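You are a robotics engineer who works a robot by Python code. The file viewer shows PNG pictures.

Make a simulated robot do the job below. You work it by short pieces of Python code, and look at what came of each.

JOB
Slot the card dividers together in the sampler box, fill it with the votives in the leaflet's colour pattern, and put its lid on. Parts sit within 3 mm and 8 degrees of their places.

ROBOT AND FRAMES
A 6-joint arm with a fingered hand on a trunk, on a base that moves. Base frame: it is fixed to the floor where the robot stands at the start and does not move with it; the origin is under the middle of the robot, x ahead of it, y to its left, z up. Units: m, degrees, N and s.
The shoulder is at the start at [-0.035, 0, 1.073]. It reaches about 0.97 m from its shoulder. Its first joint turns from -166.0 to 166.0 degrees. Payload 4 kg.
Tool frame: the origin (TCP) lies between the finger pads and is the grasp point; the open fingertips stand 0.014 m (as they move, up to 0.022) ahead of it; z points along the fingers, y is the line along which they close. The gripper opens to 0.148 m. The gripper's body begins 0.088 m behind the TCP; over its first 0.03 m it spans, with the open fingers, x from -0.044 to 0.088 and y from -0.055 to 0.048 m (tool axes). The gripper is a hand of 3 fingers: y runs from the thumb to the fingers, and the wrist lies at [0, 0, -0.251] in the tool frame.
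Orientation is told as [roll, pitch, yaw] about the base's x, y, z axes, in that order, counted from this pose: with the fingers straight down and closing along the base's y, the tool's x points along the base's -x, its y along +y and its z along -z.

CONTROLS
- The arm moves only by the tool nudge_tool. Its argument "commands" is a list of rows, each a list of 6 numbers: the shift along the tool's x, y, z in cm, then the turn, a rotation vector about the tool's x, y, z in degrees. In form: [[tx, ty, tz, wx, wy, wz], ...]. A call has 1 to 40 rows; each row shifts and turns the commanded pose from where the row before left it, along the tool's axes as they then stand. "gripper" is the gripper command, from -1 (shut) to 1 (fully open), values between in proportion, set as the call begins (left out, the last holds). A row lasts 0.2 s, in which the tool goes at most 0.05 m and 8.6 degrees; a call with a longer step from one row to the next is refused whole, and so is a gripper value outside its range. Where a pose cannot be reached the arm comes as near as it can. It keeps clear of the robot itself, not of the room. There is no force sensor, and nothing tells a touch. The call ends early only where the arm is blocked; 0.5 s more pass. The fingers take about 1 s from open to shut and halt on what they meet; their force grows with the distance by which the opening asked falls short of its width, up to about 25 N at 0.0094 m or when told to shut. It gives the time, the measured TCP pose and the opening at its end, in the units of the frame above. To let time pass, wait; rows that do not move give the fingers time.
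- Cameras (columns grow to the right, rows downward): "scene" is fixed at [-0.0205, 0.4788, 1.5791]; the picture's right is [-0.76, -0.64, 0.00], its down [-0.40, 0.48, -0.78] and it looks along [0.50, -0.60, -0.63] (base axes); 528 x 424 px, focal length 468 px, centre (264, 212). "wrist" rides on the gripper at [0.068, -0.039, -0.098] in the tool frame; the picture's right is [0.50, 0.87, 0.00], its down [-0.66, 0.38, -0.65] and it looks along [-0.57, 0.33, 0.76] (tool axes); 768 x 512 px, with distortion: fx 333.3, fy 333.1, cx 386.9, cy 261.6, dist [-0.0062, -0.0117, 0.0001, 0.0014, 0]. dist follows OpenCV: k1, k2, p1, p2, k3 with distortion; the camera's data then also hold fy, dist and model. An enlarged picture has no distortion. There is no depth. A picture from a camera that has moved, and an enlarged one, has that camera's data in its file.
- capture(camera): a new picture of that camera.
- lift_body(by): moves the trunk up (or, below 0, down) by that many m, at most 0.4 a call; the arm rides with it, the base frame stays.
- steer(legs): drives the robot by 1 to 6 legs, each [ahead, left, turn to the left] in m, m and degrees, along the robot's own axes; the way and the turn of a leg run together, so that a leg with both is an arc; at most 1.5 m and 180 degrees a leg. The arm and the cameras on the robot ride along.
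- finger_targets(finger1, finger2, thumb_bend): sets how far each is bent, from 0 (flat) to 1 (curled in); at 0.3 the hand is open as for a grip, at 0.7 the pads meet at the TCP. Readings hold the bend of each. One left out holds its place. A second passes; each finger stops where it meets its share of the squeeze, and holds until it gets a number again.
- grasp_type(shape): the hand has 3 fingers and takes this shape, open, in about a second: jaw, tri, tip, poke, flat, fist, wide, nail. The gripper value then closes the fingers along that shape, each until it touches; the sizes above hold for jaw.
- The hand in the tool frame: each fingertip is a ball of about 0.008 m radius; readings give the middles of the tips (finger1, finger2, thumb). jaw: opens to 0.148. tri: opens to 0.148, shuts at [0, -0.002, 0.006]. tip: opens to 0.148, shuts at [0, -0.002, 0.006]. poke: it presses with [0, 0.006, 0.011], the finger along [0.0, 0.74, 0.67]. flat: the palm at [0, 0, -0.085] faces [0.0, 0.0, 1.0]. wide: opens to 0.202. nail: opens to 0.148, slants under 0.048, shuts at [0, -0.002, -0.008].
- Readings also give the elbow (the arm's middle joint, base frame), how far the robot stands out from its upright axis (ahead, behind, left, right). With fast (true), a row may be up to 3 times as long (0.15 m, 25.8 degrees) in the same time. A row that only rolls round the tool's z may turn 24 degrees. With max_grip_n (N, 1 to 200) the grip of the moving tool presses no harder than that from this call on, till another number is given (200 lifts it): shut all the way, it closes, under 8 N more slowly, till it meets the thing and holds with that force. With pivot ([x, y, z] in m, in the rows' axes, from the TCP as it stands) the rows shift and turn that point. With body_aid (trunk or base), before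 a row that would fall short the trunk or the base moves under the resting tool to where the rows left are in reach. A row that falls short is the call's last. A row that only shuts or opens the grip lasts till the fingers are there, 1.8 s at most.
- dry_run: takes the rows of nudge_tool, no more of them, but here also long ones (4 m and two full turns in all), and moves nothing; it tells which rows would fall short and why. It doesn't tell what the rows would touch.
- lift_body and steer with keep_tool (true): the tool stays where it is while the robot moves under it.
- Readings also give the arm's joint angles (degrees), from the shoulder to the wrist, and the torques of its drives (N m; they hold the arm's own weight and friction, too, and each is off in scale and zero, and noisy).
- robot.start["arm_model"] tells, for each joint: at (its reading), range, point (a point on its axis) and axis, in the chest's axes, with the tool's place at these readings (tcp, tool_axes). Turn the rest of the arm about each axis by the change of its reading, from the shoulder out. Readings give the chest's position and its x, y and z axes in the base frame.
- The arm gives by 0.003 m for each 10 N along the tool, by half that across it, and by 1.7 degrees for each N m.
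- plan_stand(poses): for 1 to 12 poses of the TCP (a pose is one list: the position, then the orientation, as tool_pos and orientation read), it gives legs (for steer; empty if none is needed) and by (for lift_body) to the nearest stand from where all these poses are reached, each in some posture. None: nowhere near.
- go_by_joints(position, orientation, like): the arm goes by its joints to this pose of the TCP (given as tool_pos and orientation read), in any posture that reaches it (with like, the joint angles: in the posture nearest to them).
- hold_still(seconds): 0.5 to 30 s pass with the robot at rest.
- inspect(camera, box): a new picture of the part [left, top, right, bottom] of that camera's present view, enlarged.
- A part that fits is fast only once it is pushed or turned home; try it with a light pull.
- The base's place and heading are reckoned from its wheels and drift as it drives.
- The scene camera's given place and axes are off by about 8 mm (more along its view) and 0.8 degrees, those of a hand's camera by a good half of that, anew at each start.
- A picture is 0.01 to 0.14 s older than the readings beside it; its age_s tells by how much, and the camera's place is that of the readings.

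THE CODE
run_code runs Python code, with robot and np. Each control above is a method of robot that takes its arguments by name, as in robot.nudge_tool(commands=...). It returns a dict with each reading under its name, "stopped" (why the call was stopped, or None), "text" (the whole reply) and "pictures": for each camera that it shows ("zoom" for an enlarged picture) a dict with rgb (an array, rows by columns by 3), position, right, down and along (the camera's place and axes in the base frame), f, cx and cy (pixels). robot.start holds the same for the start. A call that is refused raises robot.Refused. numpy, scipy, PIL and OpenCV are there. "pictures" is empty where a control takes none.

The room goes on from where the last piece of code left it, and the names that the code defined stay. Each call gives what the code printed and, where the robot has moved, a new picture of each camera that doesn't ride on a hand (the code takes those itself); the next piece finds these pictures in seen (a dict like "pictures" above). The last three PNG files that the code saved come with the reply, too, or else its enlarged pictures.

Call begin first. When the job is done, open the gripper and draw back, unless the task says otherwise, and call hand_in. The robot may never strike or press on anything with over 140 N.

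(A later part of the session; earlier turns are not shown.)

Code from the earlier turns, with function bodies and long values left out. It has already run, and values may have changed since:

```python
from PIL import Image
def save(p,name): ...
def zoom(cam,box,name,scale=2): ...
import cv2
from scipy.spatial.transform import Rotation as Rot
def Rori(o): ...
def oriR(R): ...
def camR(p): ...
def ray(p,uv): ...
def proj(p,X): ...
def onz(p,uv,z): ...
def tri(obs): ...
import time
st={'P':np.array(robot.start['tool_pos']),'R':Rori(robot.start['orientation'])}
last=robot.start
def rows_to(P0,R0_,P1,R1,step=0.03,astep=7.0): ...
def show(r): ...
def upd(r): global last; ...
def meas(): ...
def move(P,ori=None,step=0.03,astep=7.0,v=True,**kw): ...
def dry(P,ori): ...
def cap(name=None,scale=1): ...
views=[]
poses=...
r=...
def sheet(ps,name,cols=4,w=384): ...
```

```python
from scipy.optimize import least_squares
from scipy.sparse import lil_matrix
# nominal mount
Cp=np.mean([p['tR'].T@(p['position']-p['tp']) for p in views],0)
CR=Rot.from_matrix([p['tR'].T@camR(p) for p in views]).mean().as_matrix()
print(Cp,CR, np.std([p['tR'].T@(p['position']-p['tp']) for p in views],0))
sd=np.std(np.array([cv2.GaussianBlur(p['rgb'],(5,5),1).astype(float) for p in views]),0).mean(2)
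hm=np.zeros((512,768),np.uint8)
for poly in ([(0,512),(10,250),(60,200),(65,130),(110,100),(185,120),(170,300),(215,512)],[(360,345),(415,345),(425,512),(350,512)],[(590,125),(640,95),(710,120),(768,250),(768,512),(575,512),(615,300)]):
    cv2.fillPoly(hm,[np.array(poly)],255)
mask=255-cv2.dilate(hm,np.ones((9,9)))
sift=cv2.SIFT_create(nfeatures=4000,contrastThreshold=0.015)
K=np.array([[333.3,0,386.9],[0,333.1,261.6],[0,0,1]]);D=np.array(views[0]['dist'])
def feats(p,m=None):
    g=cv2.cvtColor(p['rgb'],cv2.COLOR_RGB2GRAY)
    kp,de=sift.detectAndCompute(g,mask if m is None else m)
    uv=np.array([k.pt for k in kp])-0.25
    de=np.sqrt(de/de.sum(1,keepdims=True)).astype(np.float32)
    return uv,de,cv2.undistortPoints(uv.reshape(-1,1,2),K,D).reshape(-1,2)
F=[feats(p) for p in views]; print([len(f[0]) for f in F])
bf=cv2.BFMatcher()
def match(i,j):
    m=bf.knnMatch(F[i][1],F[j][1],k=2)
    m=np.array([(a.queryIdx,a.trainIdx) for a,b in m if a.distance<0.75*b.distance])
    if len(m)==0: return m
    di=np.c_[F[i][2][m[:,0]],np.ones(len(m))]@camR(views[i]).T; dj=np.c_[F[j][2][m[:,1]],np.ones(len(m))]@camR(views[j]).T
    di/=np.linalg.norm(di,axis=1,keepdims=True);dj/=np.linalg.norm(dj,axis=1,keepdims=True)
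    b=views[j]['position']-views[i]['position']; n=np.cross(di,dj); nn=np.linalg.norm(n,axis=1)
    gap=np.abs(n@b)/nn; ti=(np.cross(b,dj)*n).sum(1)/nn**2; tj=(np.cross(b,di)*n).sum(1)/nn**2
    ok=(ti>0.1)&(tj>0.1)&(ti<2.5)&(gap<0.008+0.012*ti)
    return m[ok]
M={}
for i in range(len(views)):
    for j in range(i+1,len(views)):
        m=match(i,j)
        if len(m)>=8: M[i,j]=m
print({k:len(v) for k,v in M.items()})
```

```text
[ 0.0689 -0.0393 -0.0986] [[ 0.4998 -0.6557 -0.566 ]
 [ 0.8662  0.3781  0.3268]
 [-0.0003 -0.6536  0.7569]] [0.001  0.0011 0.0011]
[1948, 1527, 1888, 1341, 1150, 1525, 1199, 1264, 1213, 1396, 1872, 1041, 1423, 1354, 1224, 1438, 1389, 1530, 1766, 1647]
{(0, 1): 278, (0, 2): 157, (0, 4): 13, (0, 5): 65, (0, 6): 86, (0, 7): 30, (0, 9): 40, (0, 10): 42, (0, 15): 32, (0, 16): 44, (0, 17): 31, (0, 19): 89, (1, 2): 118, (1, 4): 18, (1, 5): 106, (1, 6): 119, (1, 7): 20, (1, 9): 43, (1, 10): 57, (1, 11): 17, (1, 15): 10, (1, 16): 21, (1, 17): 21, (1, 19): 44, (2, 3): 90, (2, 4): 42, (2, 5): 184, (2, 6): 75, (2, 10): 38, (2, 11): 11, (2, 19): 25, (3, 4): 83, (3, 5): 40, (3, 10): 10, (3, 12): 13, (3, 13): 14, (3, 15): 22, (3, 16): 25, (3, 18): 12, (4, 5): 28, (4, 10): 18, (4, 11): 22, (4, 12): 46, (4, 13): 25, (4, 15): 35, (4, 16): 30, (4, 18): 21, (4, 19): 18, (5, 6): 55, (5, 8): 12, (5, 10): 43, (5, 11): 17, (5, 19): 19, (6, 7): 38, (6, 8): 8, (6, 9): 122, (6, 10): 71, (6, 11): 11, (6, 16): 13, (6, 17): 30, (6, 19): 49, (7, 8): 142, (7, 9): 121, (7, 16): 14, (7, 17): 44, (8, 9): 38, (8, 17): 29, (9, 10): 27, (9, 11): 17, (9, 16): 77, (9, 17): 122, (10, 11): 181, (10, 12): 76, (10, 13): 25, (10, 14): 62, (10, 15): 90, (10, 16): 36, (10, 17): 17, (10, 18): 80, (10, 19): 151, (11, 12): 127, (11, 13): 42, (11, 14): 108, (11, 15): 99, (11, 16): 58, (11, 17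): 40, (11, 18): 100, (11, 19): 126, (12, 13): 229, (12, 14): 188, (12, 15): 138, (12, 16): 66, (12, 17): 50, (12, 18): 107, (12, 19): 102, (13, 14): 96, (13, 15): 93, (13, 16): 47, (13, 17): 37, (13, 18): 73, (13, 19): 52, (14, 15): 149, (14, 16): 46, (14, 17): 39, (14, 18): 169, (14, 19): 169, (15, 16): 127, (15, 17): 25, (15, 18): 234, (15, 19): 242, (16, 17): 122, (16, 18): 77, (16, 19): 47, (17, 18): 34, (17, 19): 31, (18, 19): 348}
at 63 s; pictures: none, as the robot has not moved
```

```python
par={}
def find(a):
    while par.setdefault(a,a)!=a: a=par[a]
    return a
for (i,j),m in M.items():
    for a,b in m:
        par[find((i,int(a)))]=find((j,int(b)))
tr={}
for k in list(par): tr.setdefault(find(k),[]).append(k)
tracks=[t for t in tr.values() if len(set(i for i,_ in t))==len(t) and len(t)>=2]
X0=[];TT=[]
for t in tracks:
    X,e=tri([(views[i],F[i][0][a]) for i,a in t])
    er=[np.linalg.norm(proj(views[i],X)[0]-F[i][0][a]) for i,a in t]
    if max(er)<14 and (len(t)>=3 or X[2]>0.8): X0.append(X);TT.append(t)
X0=np.array(X0);print(len(TT),(X0[:,2]>0.8).sum())
oi=np.array([i for t in TT for i,a in t]); op=np.array([k for k,t in enumerate(TT) for _ in t]); ox=np.array([F[i][2][a] for t in TT for i,a in t])
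N=len(views)
TP=np.array([p['tp'] for p in views]);TR=np.array([p['tR'] for p in views])
def BA(oi,op,ox,X0,TP,TR,sp=0.0008,sr=0.12,x0=None,nfev=40):
    N=len(TP)
    def unpack(x):
        cp=Cp+x[:3]; cr=CR@Rot.from_rotvec(x[3:6]).as_matrix()
        d=x[6:6+6*N].reshape(N,6); tR=Rot.from_rotvec(d[:,3:]).as_matrix()@TR; tp=TP+d[:,:3]
        return tp+tR@cp,tR@cr,x[6+6*N:].reshape(-1,3),d
    def res(x):
        c,R,X,d=unpack(x)
        v=np.einsum('nij,ni->nj',R[oi],X[op]-c[oi]); e=(v[:,:2]/v[:,2:]-ox)*333/0.4
        n=np.linalg.norm(e,axis=1,keepdims=True); e=e*np.sqrt(np.log1p((n/1.5)**2)+1e-12)*1.5/(n+1e-9)
        return np.r_[e.ravel(),(d/np.r_[[sp]*3,[np.radians(sr)]*3]).ravel(),x[:3]/0.006,x[3:6]/0.012]
    nx=6+6*N+X0.size; J=lil_matrix((2*len(oi)+6*N+6,nx),dtype=int); a=np.arange(len(oi))
    for r_ in (0,1):
        for k in range(6): J[2*a+r_,k]=1; J[2*a+r_,6+6*oi+k]=1
        for k in range(3): J[2*a+r_,6+6*N+3*op+k]=1
    for k in range(6*N): J[2*len(oi)+k,6+k]=1
    for k in range(6): J[2*len(oi)+6*N+k,k]=1
    from scipy.optimize._numdiff import approx_derivative,group_columns
    from scipy.sparse.linalg import spsolve
    import scipy.sparse as sps
    J=J.tocsr(); g=group_columns(J)
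    x=np.r_[np.zeros(6+6*N),X0.ravel()] if x0 is None else x0.copy()
    lam=1e-4; r0=res(x)
    for it in range(nfev):
        Jx=approx_derivative(res,x,method='2-point',abs_step=1e-7,sparsity=(J,g),f0=r0)
        H=(Jx.T@Jx).tocsc(); b=Jx.T@r0
        for _ in range(8):
            dx=-spsolve(H+lam*sps.diags(H.diagonal()+1e-6),b); r1=res(x+dx)
            if r1@r1<r0@r0: break
            lam*=10
        else: break
        imp=r0@r0-r1@r1; x=x+dx;r0=r1;lam=max(lam/10,1e-9)
        if imp<0.02: break
    c,R,X,d=unpack(x); v=np.einsum('nij,ni->nj',R[oi],X[op]-c[oi]); e=np.linalg.norm((v[:,:2]/v[:,2:]-ox)*333,axis=1)
    print('it',it,'cost',r0@r0,'median px',np.median(e))
    return x,c,R,X,d,e
t0=time.time(); x,cc,RR,XX,dd,ee=BA(oi,op,ox,X0,TP,TR); print(time.time()-t0)
print('mount',x[:3]*1000,np.degrees(x[3:6]))
print(np.c_[dd[:,:3]*1000,np.degrees(dd[:,3:])].round(2))
```

```text
1625 1159
it 39 cost 6269.056966015179 median px 0.17121278200176673
163.9529206752777
mount [ 0.1993 -0.2035  6.4329] [-0.4674 -0.0304  0.2044]
[[ 0.71  0.34  0.07  0.01  0.04 -0.07]
 [-0.05  0.25 -0.35  0.02  0.02 -0.05]
 [ 0.5   0.02 -1.09 -0.07 -0.05  0.03]
 [ 0.42 -0.52  0.84  0.09  0.03  0.01]
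 [-0.75 -0.37  0.16 -0.04 -0.01  0.1 ]
 [ 0.65 -0.68 -0.7  -0.07 -0.02  0.01]
 [ 0.01 -1.57 -0.41  0.05 -0.07 -0.11]
 [-0.07  0.7  -0.53  0.    0.04 -0.02]
 [-0.78  0.44  0.33 -0.03  0.    0.04]
 [-0.64 -0.17  0.62 -0.06  0.05  0.04]
 [ 1.58  1.02 -0.75 -0.06  0.01 -0.  ]
 [-0.54  0.89 -0.8   0.09 -0.03  0.05]
 [-0.12 -0.27  0.65 -0.01 -0.01 -0.14]
 [ 0.67 -0.7   0.6   0.06 -0.04  0.06]
 [-0.52  1.57  0.42 -0.04 -0.05 -0.02]
 [-1.13 -0.22 -0.24 -0.01 -0.02  0.01]
 [ 0.2  -0.39  0.8  -0.02 -0.12  0.01]
 [-0.74  0.43 -0.92 -0.04  0.14 -0.03]
 [-0.52  0.09  1.01 -0.05  0.04  0.04]
 [-0.08  0.29  0.04  0.03 -0.01 -0.09]]
at 63 s; pictures: none, as the robot has not moved
```

```python
Cp1=Cp+x[:3]; CR1=CR@Rot.from_rotvec(x[3:6]).as_matrix()
tp_true=TP+dd[:,:3]; tR_true=Rot.from_rotvec(dd[:,3:]).as_matrix()@TR
cmdP=np.array([p for p,o in poses]); cmdR=np.array([Rori(o) for p,o in poses])
e=(tp_true-cmdP)*1000; er=Rot.from_matrix(tR_true@cmdR.transpose(0,2,1)).as_rotvec(degrees=True)
print(np.c_[e,er].round(2)); print(e.mean(0),e.std(0),er.mean(0),er.std(0))
tp2=np.array([p['position']-p['tR']@Cp for p in views]); print('cam reading vs true',((tp2-tp_true)*1000).std(0),'tool reading vs true',((TP-tp_true)*1000).std(0),'avg',(((TP+tp2)/2-tp_true)*1000).std(0))
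r=robot.capture(camera='wrist'); print(r.keys(),r['text'], r['pictures']['wrist']['position'],views[-1]['position'])
print(last['tool_pos'],robot.hold_still(seconds=0.5)['tool_pos'])
def toolcam(cp,cr,p=None):
    p=p or views[0]
    return dict(position=cp,right=cr[:,0],down=cr[:,1],along=cr[:,2],f=p['f'],fy=p.get('fy',p['f']),cx=p['cx'],cy=p['cy'],dist=p.get('dist'))
im=cv2.resize(views[12]['rgb'],None,fx=2,fy=2,interpolation=cv2.INTER_CUBIC)
for cp,cr,col in((Cp,CR,(255,0,0)),(Cp1,CR1,(0,255,0))):
    for t in last['fingertips']:
        t=np.array(t); v=t-cp; dist=np.linalg.norm(v); v/=dist; a=np.cross(v,[0,0,1]);a/=np.linalg.norm(a);b=np.cross(v,a)
        th=np.linspace(0,6.28,60)[:,None]; uv=proj(toolcam(cp,cr),t+0.008*(np.cos(th)*a+np.sin(th)*b))
        cv2.polylines(im,[((uv+.5)*2-.5).round().astype(np.int32)],True,col,1)
Image.fromarray(im).save('a.png')
```

```text
[[ 3.51  0.04  0.47  0.01 -0.06  0.03]
 [ 1.95 -0.45  0.45  0.02 -0.08  0.05]
 [ 2.1  -0.08  0.31  0.   -0.12  0.13]
 [ 1.72  0.48  0.44  0.09  0.03 -0.09]
 [ 0.65  0.03  0.76  0.07 -0.09  0.1 ]
 [ 1.85 -1.38  1.2   0.07 -0.03  0.11]
 [ 1.01 -0.97  1.09 -0.13  0.06  0.09]
 [ 0.33 -0.4   0.47  0.04  0.18  0.18]
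 [ 1.52  0.24  0.63 -0.1   0.13  0.04]
 [ 0.56 -0.97  1.42 -0.15 -0.16  0.04]
 [ 1.38  0.42  1.65  0.04 -0.09  0.18]
 [ 1.46 -0.61  0.9   0.03 -0.11  0.25]
 [ 1.38 -0.07  1.55  0.01 -0.11  0.06]
 [ 0.37 -0.6   0.7   0.11 -0.13  0.06]
 [ 0.88 -0.33  1.72 -0.23  0.02  0.18]
 [-0.13 -0.22  1.66  0.12 -0.08  0.31]
 [-0.7   0.21  0.4  -0.14  0.07  0.31]
 [-0.24  1.13  0.78  0.01 -0.15  0.37]
 [ 0.68  0.19  0.71  0.25 -0.06  0.03]
 [ 1.62 -0.41  0.54 -0.   -0.15  0.31]]
[ 1.0954 -0.1878  0.8921] [0.9382 0.563  0.4654] [ 0.0061 -0.0463  0.1375] [0.109  0.0934 0.119 ]
cam reading vs true [0.9095 0.5778 0.7676] tool reading vs true [0.6529 0.6898 0.6402] avg [0.602  0.4937 0.4479]
dict_keys(['stopped', 'text', 'taken', 'pictures']) taken [0.3131 0.1401 1.2587] [0.3131 0.1401 1.2587]
[0.3817, 0.0993, 1.1605] [0.3817, 0.0993, 1.1605]
at 64 s; pictures: scene, a.png
```

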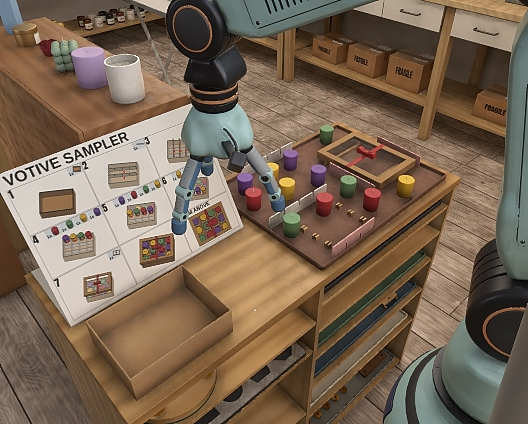

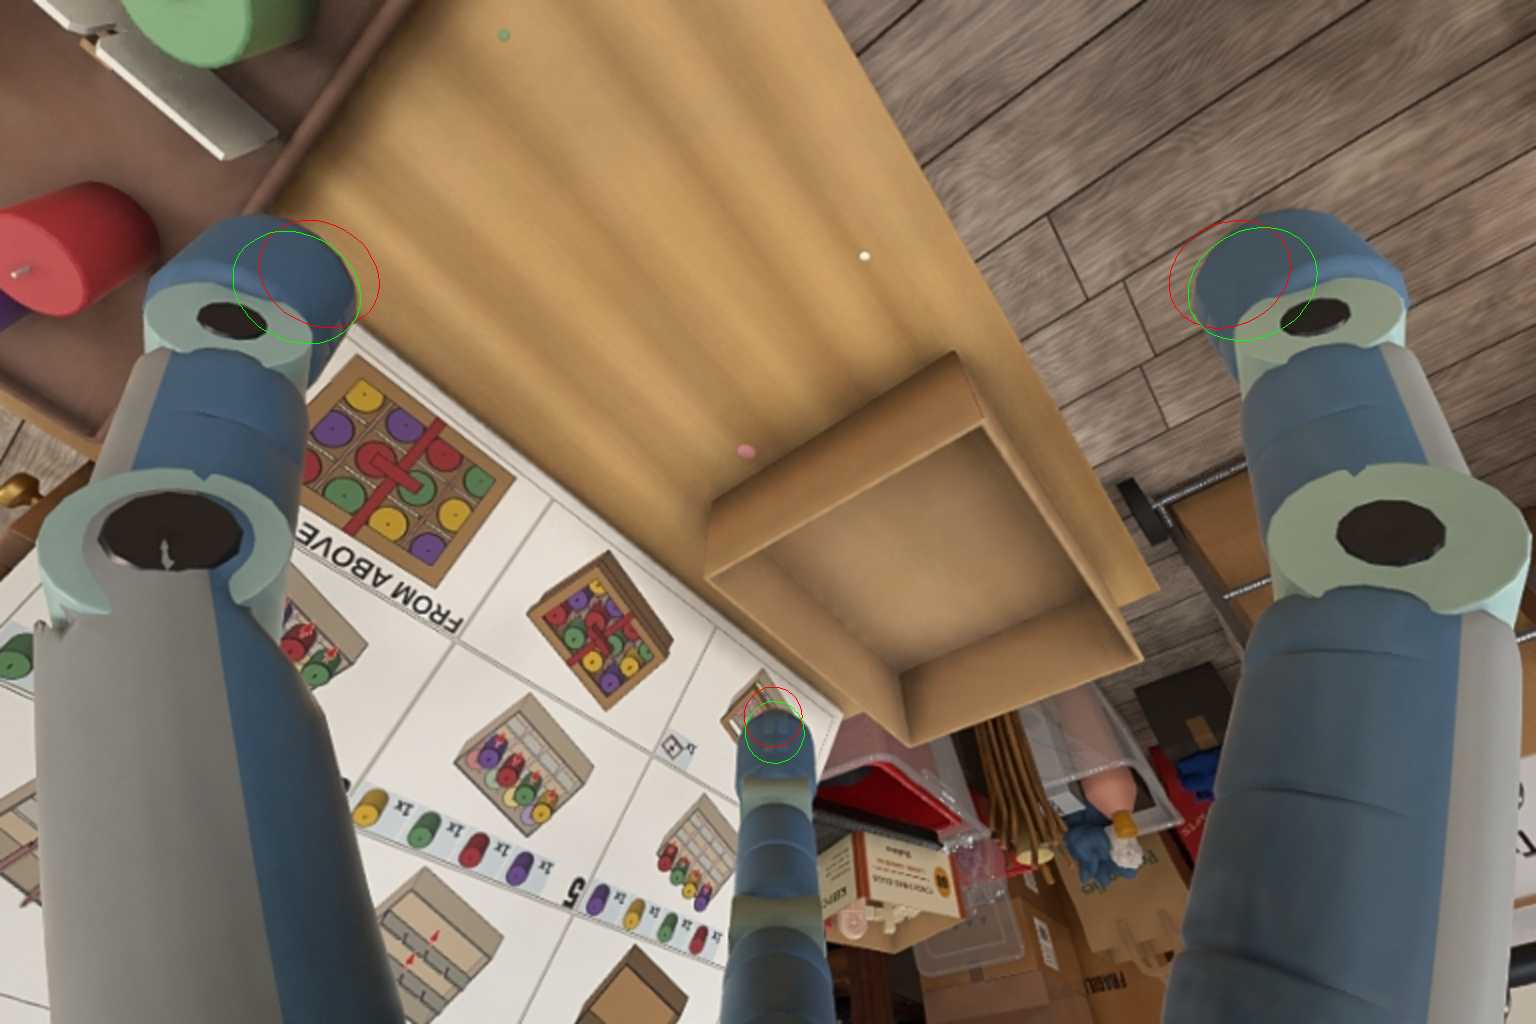

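```python
def setpose(p,c,R):
    q=dict(p); q['position']=np.array(c); q['right'],q['down'],q['along']=R[:,0],R[:,1],R[:,2]; return q
V=[setpose(p,cc[i],RR[i]) for i,p in enumerate(views)]
def tri_auto(name_obs): return tri([(V[i],uv) for i,uv in name_obs])
def ortho(p,c,z,half,res=0.00025,ang=0.0):
    # picture up = +x (rotated by ang), right = -y
    hx,hy=half; nx=int(2*hx/res);ny=int(2*hy/res)
    a=np.radians(ang); ex=np.array([np.cos(a),np.sin(a),0]);ey=np.array([-np.sin(a),np.cos(a),0])
    I,Jj=np.mgrid[0:nx,0:ny]; X=np.array([c[0],c[1],z])+(hx-(I+.5)*res)[...,None]*ex+(hy-(Jj+.5)*res)[...,None]*ey
    uv=proj(p,X.reshape(-1,3)).reshape(nx,ny,2).astype(np.float32)
    front=((X-p['position'])@np.array(p['along']))>0.02; uv[~front]=-1
    return cv2.remap(p['rgb'],uv[...,0],uv[...,1],cv2.INTER_CUBIC)
def crop(p,c,h,s=8,pts=None):
    c=np.round(c).astype(int); Mx=np.array([[s,0,-(c[0]-h)*s],[0,s,-(c[1]-h)*s]],float)
    im=cv2.warpAffine(p['rgb'],Mx,(2*h*s,2*h*s),flags=cv2.INTER_CUBIC)
    if pts is not None:
        for u in np.atleast_2d(pts): cv2.circle(im,tuple(np.round((u-c+h)*s).astype(int)),2,(0,255,255),-1)
    return im
def grid(ims,cols):
    ims=list(ims)
    while len(ims)%cols: ims.append(np.zeros_like(ims[0]))
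    return np.vstack([np.hstack(ims[i:i+cols]) for i in range(0,len(ims),cols)])
def sv(im,name): Image.fromarray(im).save(name)
good=np.array([np.mean(ee[op==k])<0.5 and (op==k).sum()>=3 for k in range(len(XX))])
sel=good&(XX[:,0]>0.33)&(XX[:,0]<0.56)&(abs(XX[:,1])<0.12)&(XX[:,2]>0.8); print(XX[sel])
sel=good&(XX[:,0]>0.5)&(XX[:,1]>-0.15)&(XX[:,1]<0.33)&(XX[:,2]>0.86)&(XX[:,0]<0.9); L=XX[sel]; A=np.c_[L[:,:2],np.ones(len(L))]; co=np.linalg.lstsq(A,L[:,2],rcond=None)[0]; print(co,len(L),np.median(abs(A@co-L[:,2])))
sv(grid([ortho(V[i],(0.46,0.19),0.92,(0.11,0.14),0.0004) for i in (14,15,16,19)],2),'a.png')
```

```text
[[ 0.4799  0.0771  0.8628]
 [ 0.5158 -0.0654  0.8635]
 [ 0.5519 -0.1153  0.859 ]]
[ 1.6937 -0.2255 -0.0869] 266 0.0008347550712899388
at 64 s; pictures: a.png
```

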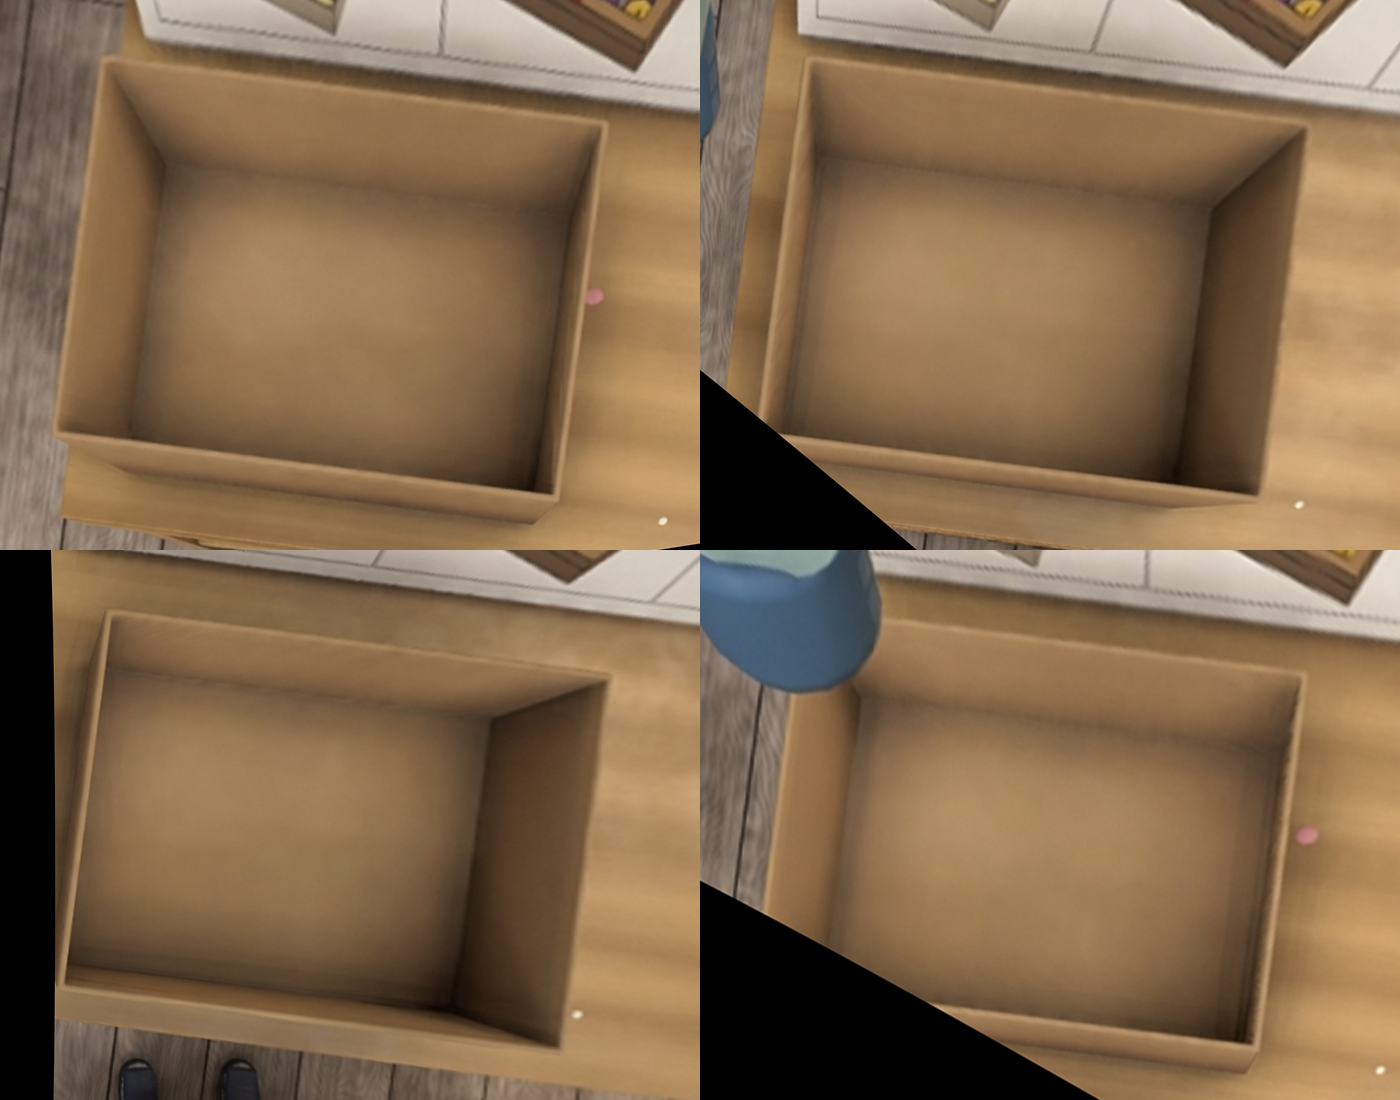

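```python
def o2uv(p,c,z,half,res,px,ang=0):
    a=np.radians(ang); ex=np.array([np.cos(a),np.sin(a),0]);ey=np.array([-np.sin(a),np.cos(a),0])
    X=np.array([c[0],c[1],z])+(half[0]-(px[1]+.5)*res)*ex+(half[1]-(px[0]+.5)*res)*ey
    return proj(p,X)[0]
def triO(obs,c,z,half,res,ang=0): return tri([(V[i],o2uv(V[i],c,z,half,res,px,ang)) for i,px in obs])
A=((0.46,0.19),0.92,(0.11,0.14),0.0004)
for n,o in dict(TL=[(14,(104,57)),(15,(105,57)),(16,(107,59))],TR=[(14,(608,121)),(15,(608,124)),(16,(611,125)),(19,(607,122))],BR=[(14,(558,498)),(15,(560,497)),(16,(561,501)),(19,(558,497))],BL=[(14,(55,434)),(16,(60,437))],
   fTR=[(15,(510,211)),(16,(491,169)),(19,(588,198))],fTL=[(14,(166,161)),(15,(118,155)),(19,(160,146))],speck=[(14,(662,521)),(15,(598,505)),(16,(577,464)),(19,(680,520))]).items(): print(n,triO(o,*A))
sv(grid([ortho(V[i],(0.5,-0.39),0.90,(0.23,0.29),0.0008) for i in (0,2,5,7)],2),'a.png')
```

```text
TL (array([0.5454, 0.2874, 0.9218]), [0.1, 0.3, 0.2])
TR (array([0.5195, 0.0874, 0.9218]), [0.4, 0.6, 0.3, 0.3])
BR (array([0.3704, 0.107 , 0.9218]), [0.2, 0.5, 0.5, 0.3])
BL (array([0.3955, 0.306 , 0.9228]), [0.1, 0.1])
fTR (array([0.5188, 0.0877, 0.8631]), [1.3, 1.1, 2.1])
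fTL (array([0.5424, 0.2853, 0.8683]), [0.3, 0.1, 0.2])
speck (array([0.3703, 0.0438, 0.8618]), [0.3, 0.2, 0.1, 0.2])
at 64 s; pictures: a.png
```

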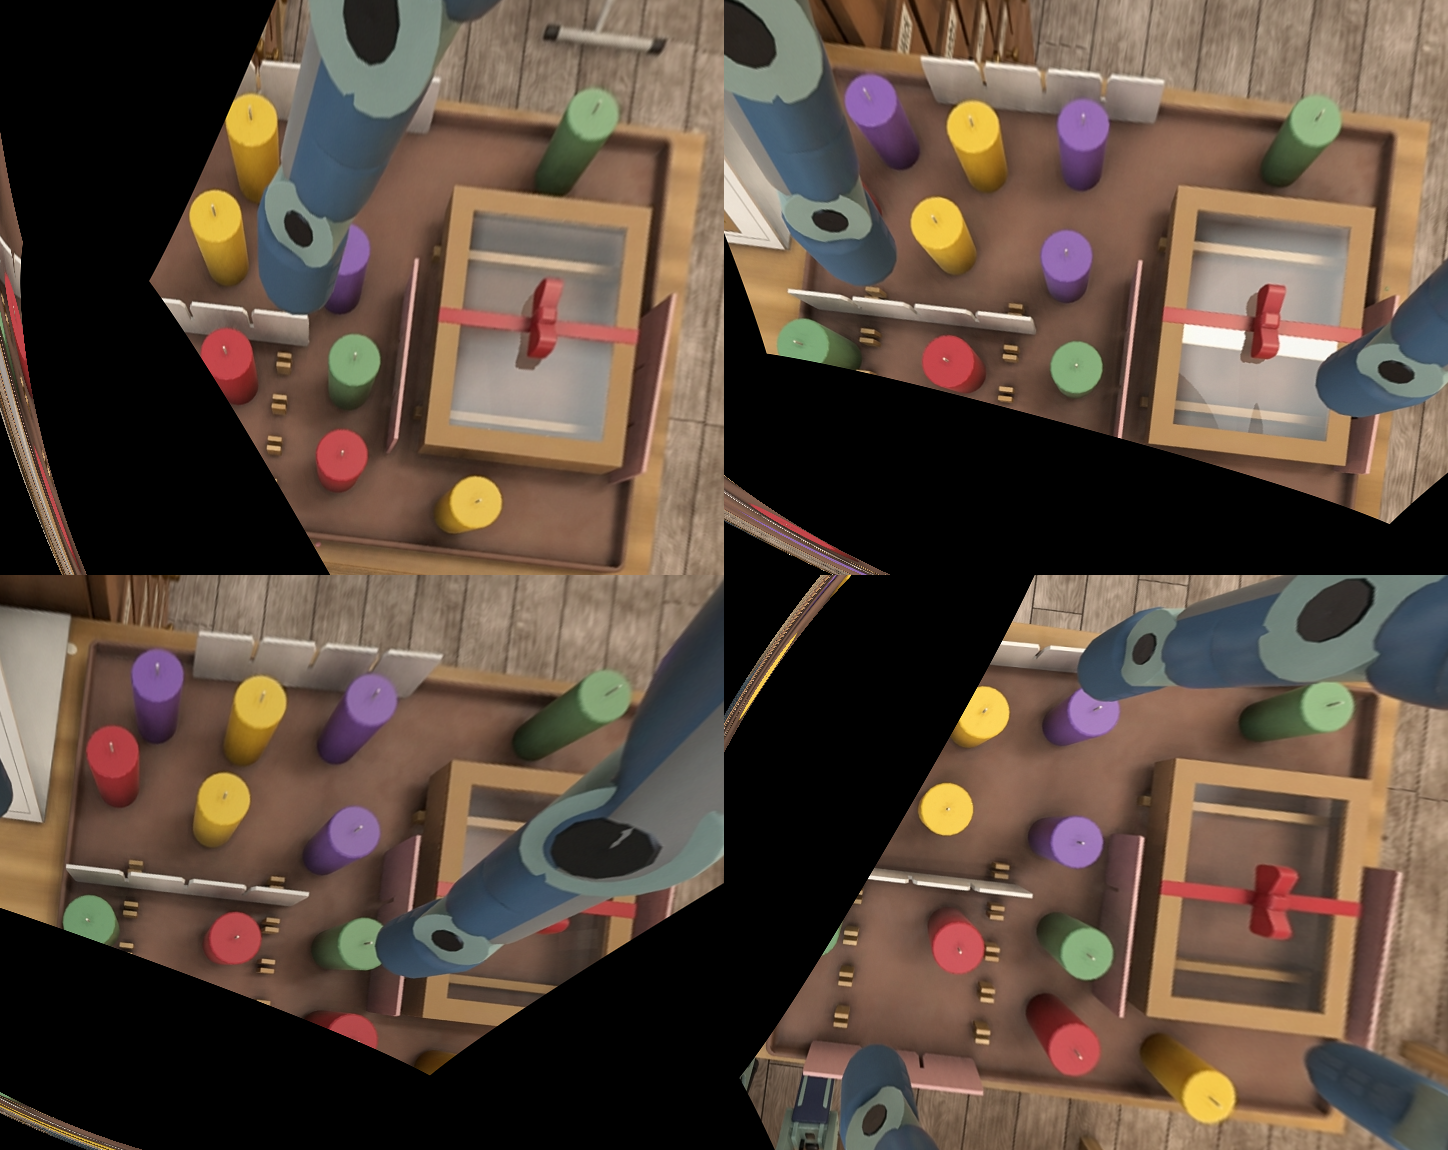

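```python
A=((0.49,-0.26),0.897,(0.03,0.115),0.0002,-7.5)
sv(grid([ortho(V[i],*A) for i in (2,5,6,10,8)],1),'a.png')
A2=((0.33,-0.24),0.897,(0.03,0.115),0.0002,-7.5)
sv(grid([ortho(V[i],*A2) for i in (7,9,10,11,8)],1),'b.png')
```

```text
at 64 s; pictures: a.png, b.png
```

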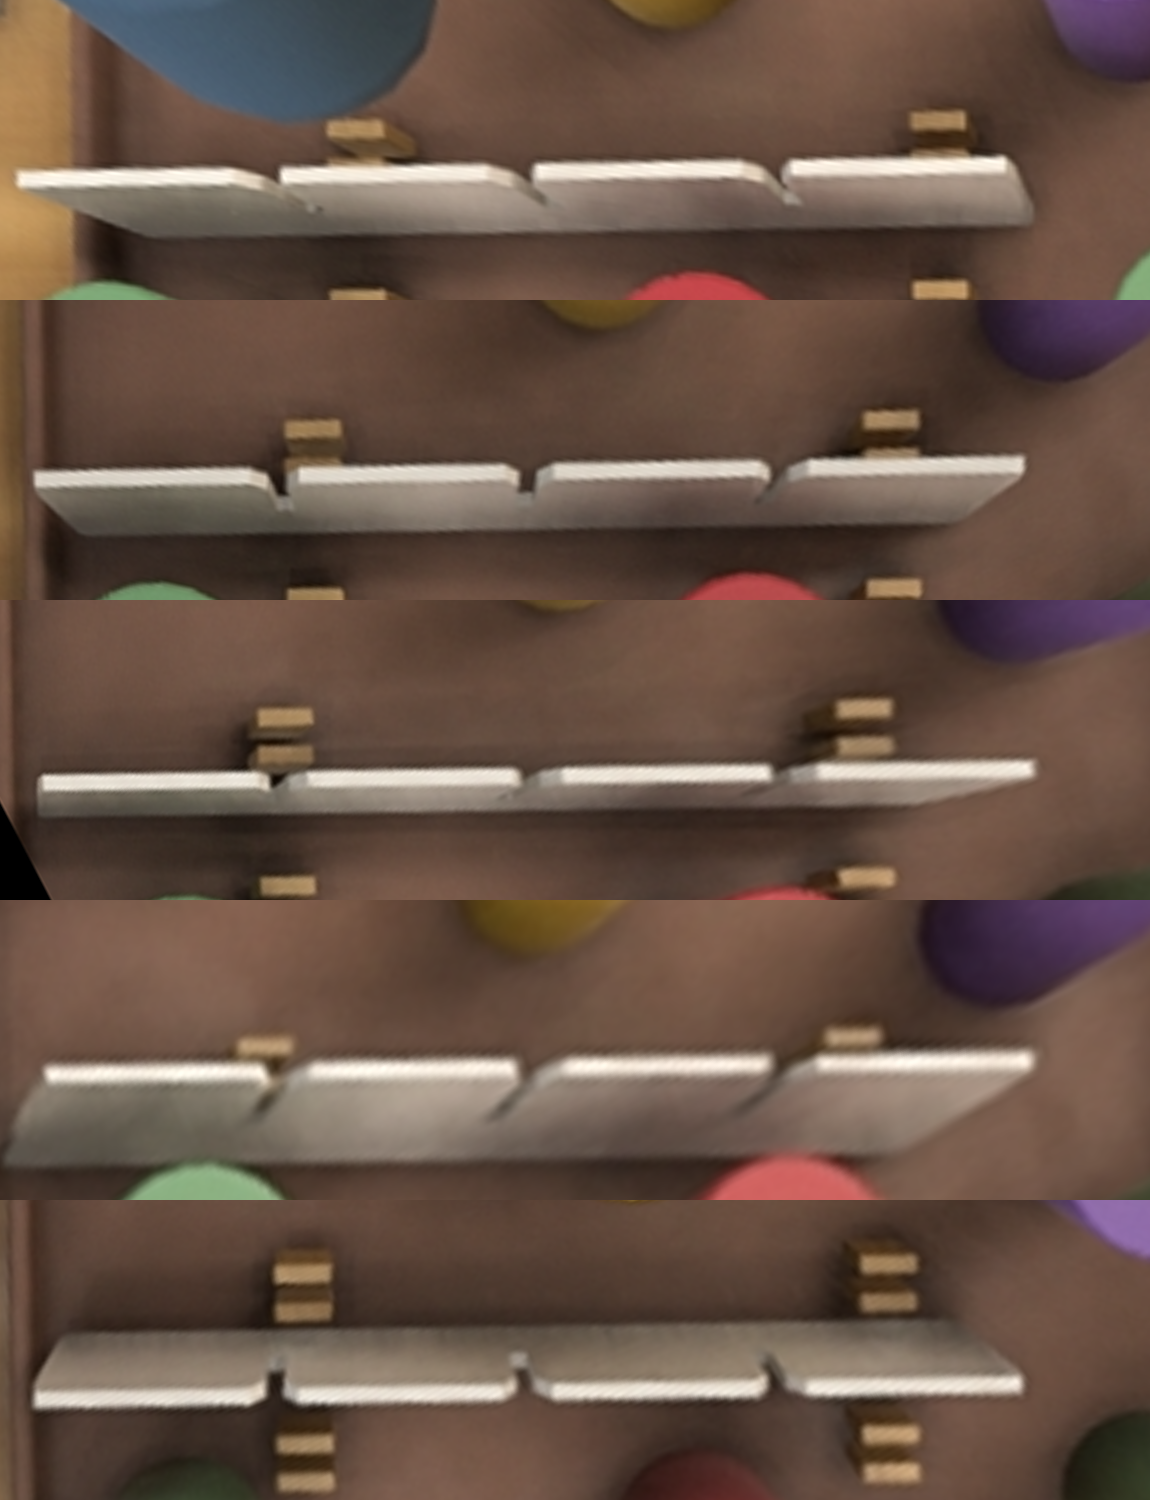

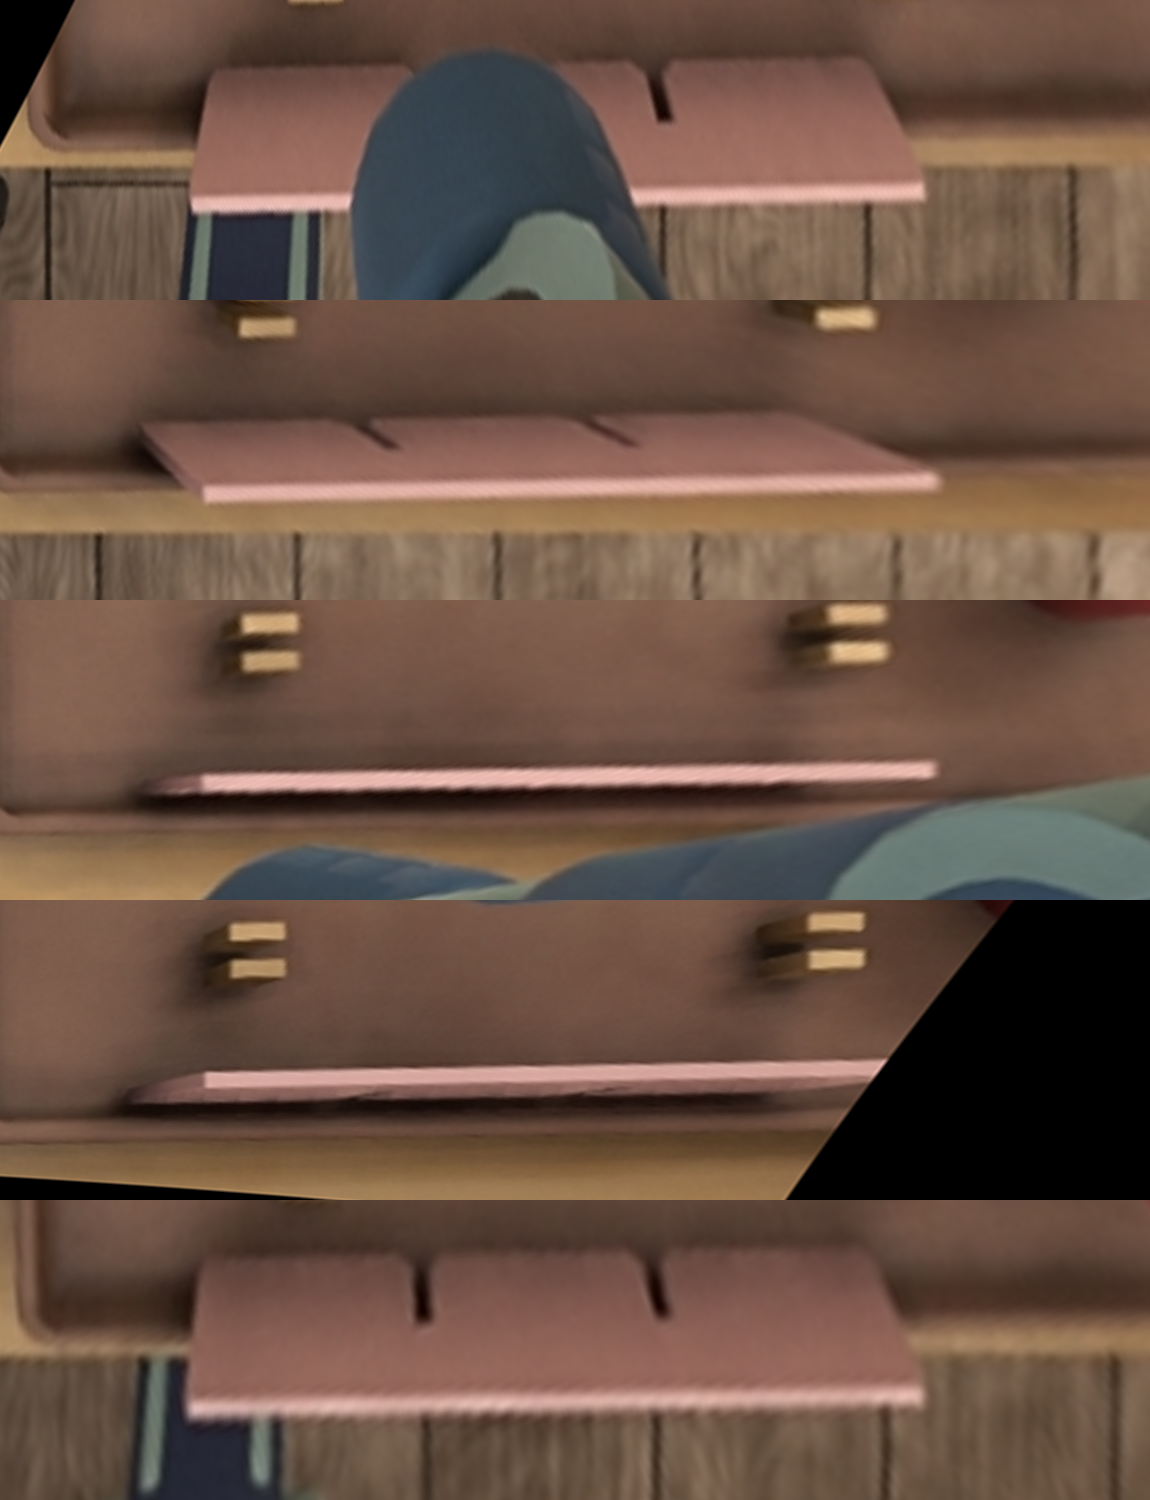

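```python
Wl,e=triO([(2,(18,179)),(5,(35,179)),(6,(41,182)),(10,(45,174)),(8,(35,199))],*A);print(Wl,e)
Wr,e=triO([(2,(1007,163)),(5,(1024,164)),(6,(1035,168)),(10,(1034,159)),(8,(1023,184))],*A);print(Wr,e,np.linalg.norm(Wr-Wl))
Kl,e=triO([(7,(192,205)),(9,(205,195)),(10,(203,184)),(11,(206,181)),(8,(188,210))],*A2);print(Kl,e)
Kr,e=triO([(7,(924,191)),(9,(940,181)),(10,(936,170)),(8,(924,196))],*A2);print(Kr,e,np.linalg.norm(Kr-Kl))
def plane_view(p,o,eu,ev,hu,hv,res):
    nu=int(2*hu/res);nv=int(2*hv/res); I,Jj=np.mgrid[0:nv,0:nu]
    X=o+(-hu+(Jj+.5)*res)[...,None]*eu+(hv-(I+.5)*res)[...,None]*ev
    uv=proj(p,X.reshape(-1,3)).reshape(nv,nu,2).astype(np.float32)
    return cv2.remap(p['rgb'],uv[...,0],uv[...,1],cv2.INTER_CUBIC)
def face(p,a,b,hu=0.11,hv=0.03,res=0.00016,dz=-0.015):
    eu=(b-a);eu[2]=0;eu/=np.linalg.norm(eu);n=np.cross(eu,[0,0,1]);o=(a+b)/2
    o=o+n*0.0015*np.sign((p['position']-o)@n)+[0,0,dz]
    return plane_view(p,o,eu,np.array([0,0,1.]),hu,hv,res)
sv(grid([face(V[10],Wl,Wr),face(V[4],Wl,Wr),face(V[7],Kl,Kr),face(V[8],Kl,Kr)],1),'a.png')
```

```text
[ 0.4964 -0.1531  0.9019] [0.1, 0.5, 0.2, 0.5, 0.4]
[ 0.4739 -0.346   0.9024] [0.2, 0.0, 0.3, 0.3, 0.2] 0.1941519805875516
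[ 0.3331 -0.1635  0.9021] [0.5, 0.1, 0.1, 0.1, 0.6]
[ 0.3169 -0.3067  0.9022] [0.2, 0.1, 0.1, 0.2] 0.1440996253111938
at 64 s; pictures: a.png
```

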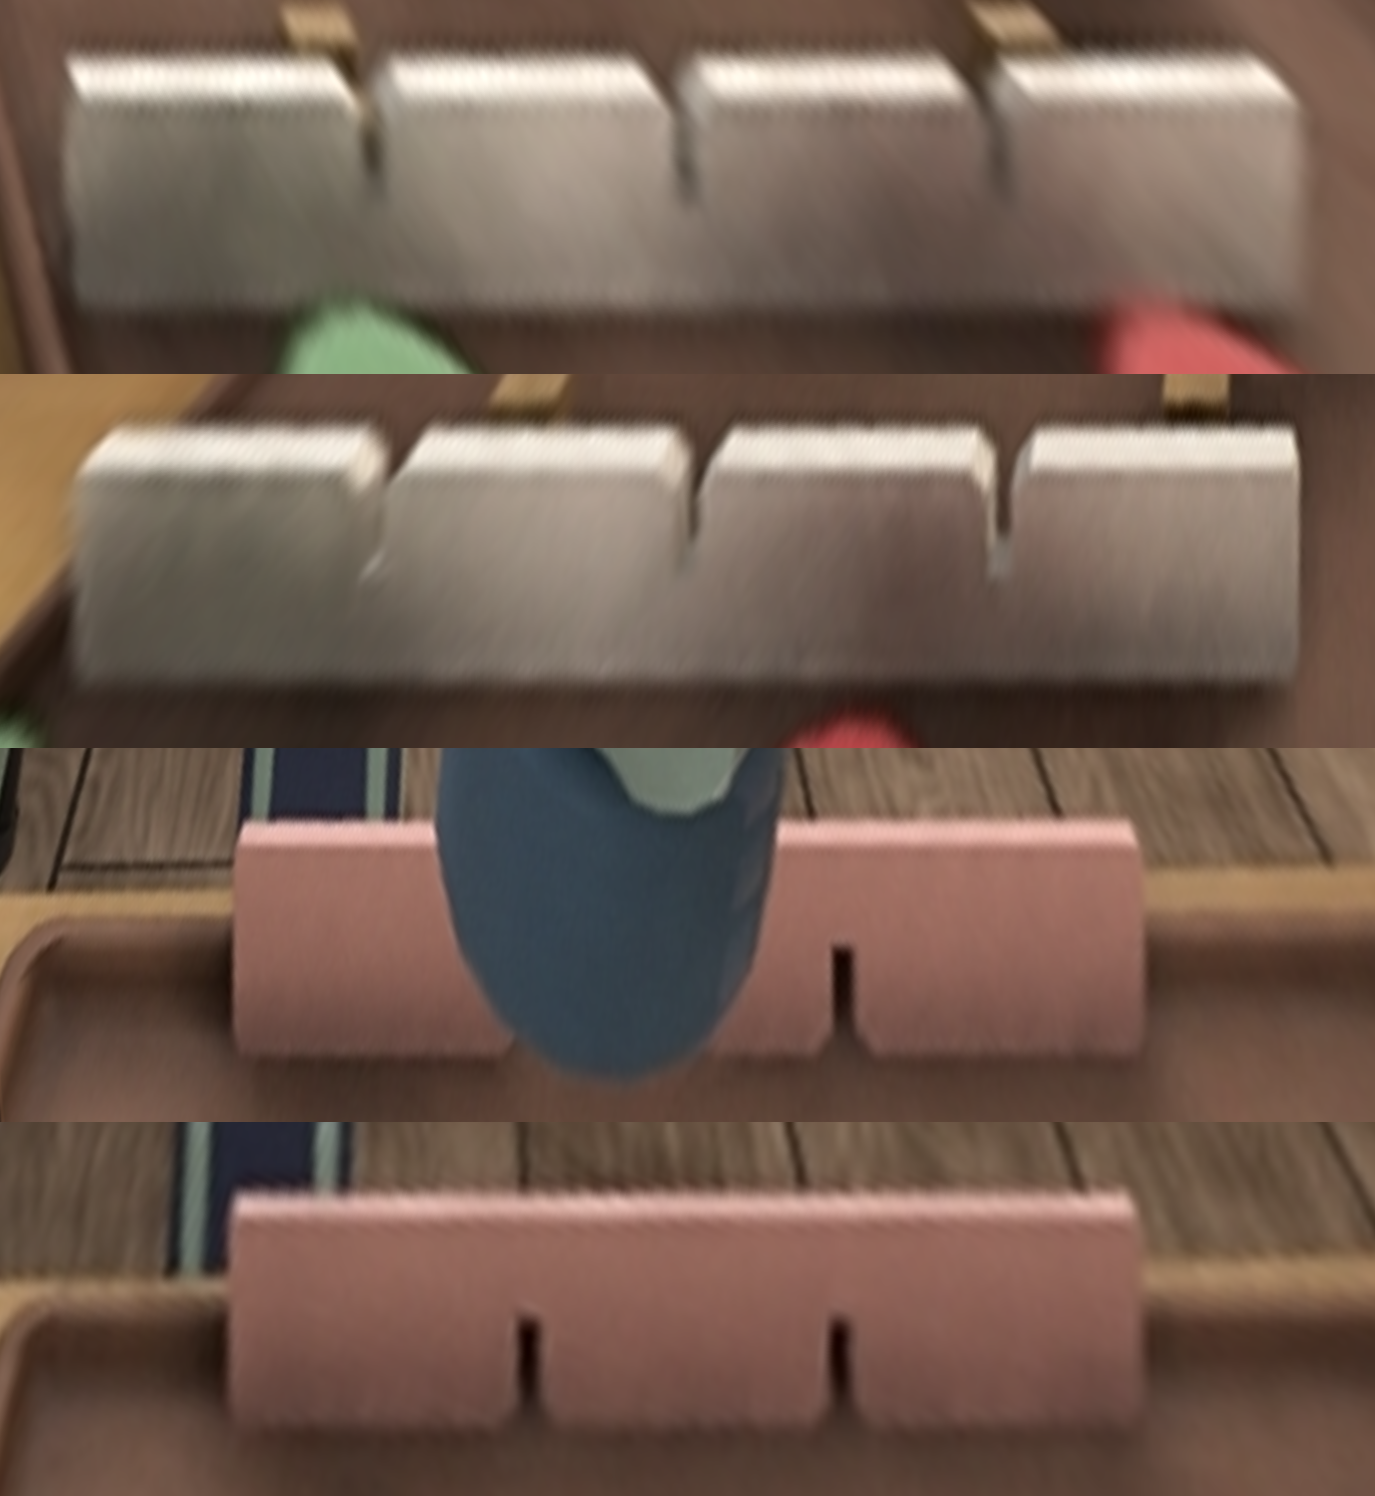

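```python
A=((0.43,-0.275),0.916,(0.04,0.04),0.0002,0)
sv(grid([ortho(V[i],*A) for i in (0,2,3,4,5,6,7,8,10)],3),'a.png')
A2=((0.67,-0.355),0.902,(0.025,0.115),0.0002,-7)
sv(grid([ortho(V[i],*A2) for i in (2,3,5,6)],1),'b.png')
```

```text
at 64 s; pictures: a.png, b.png
```

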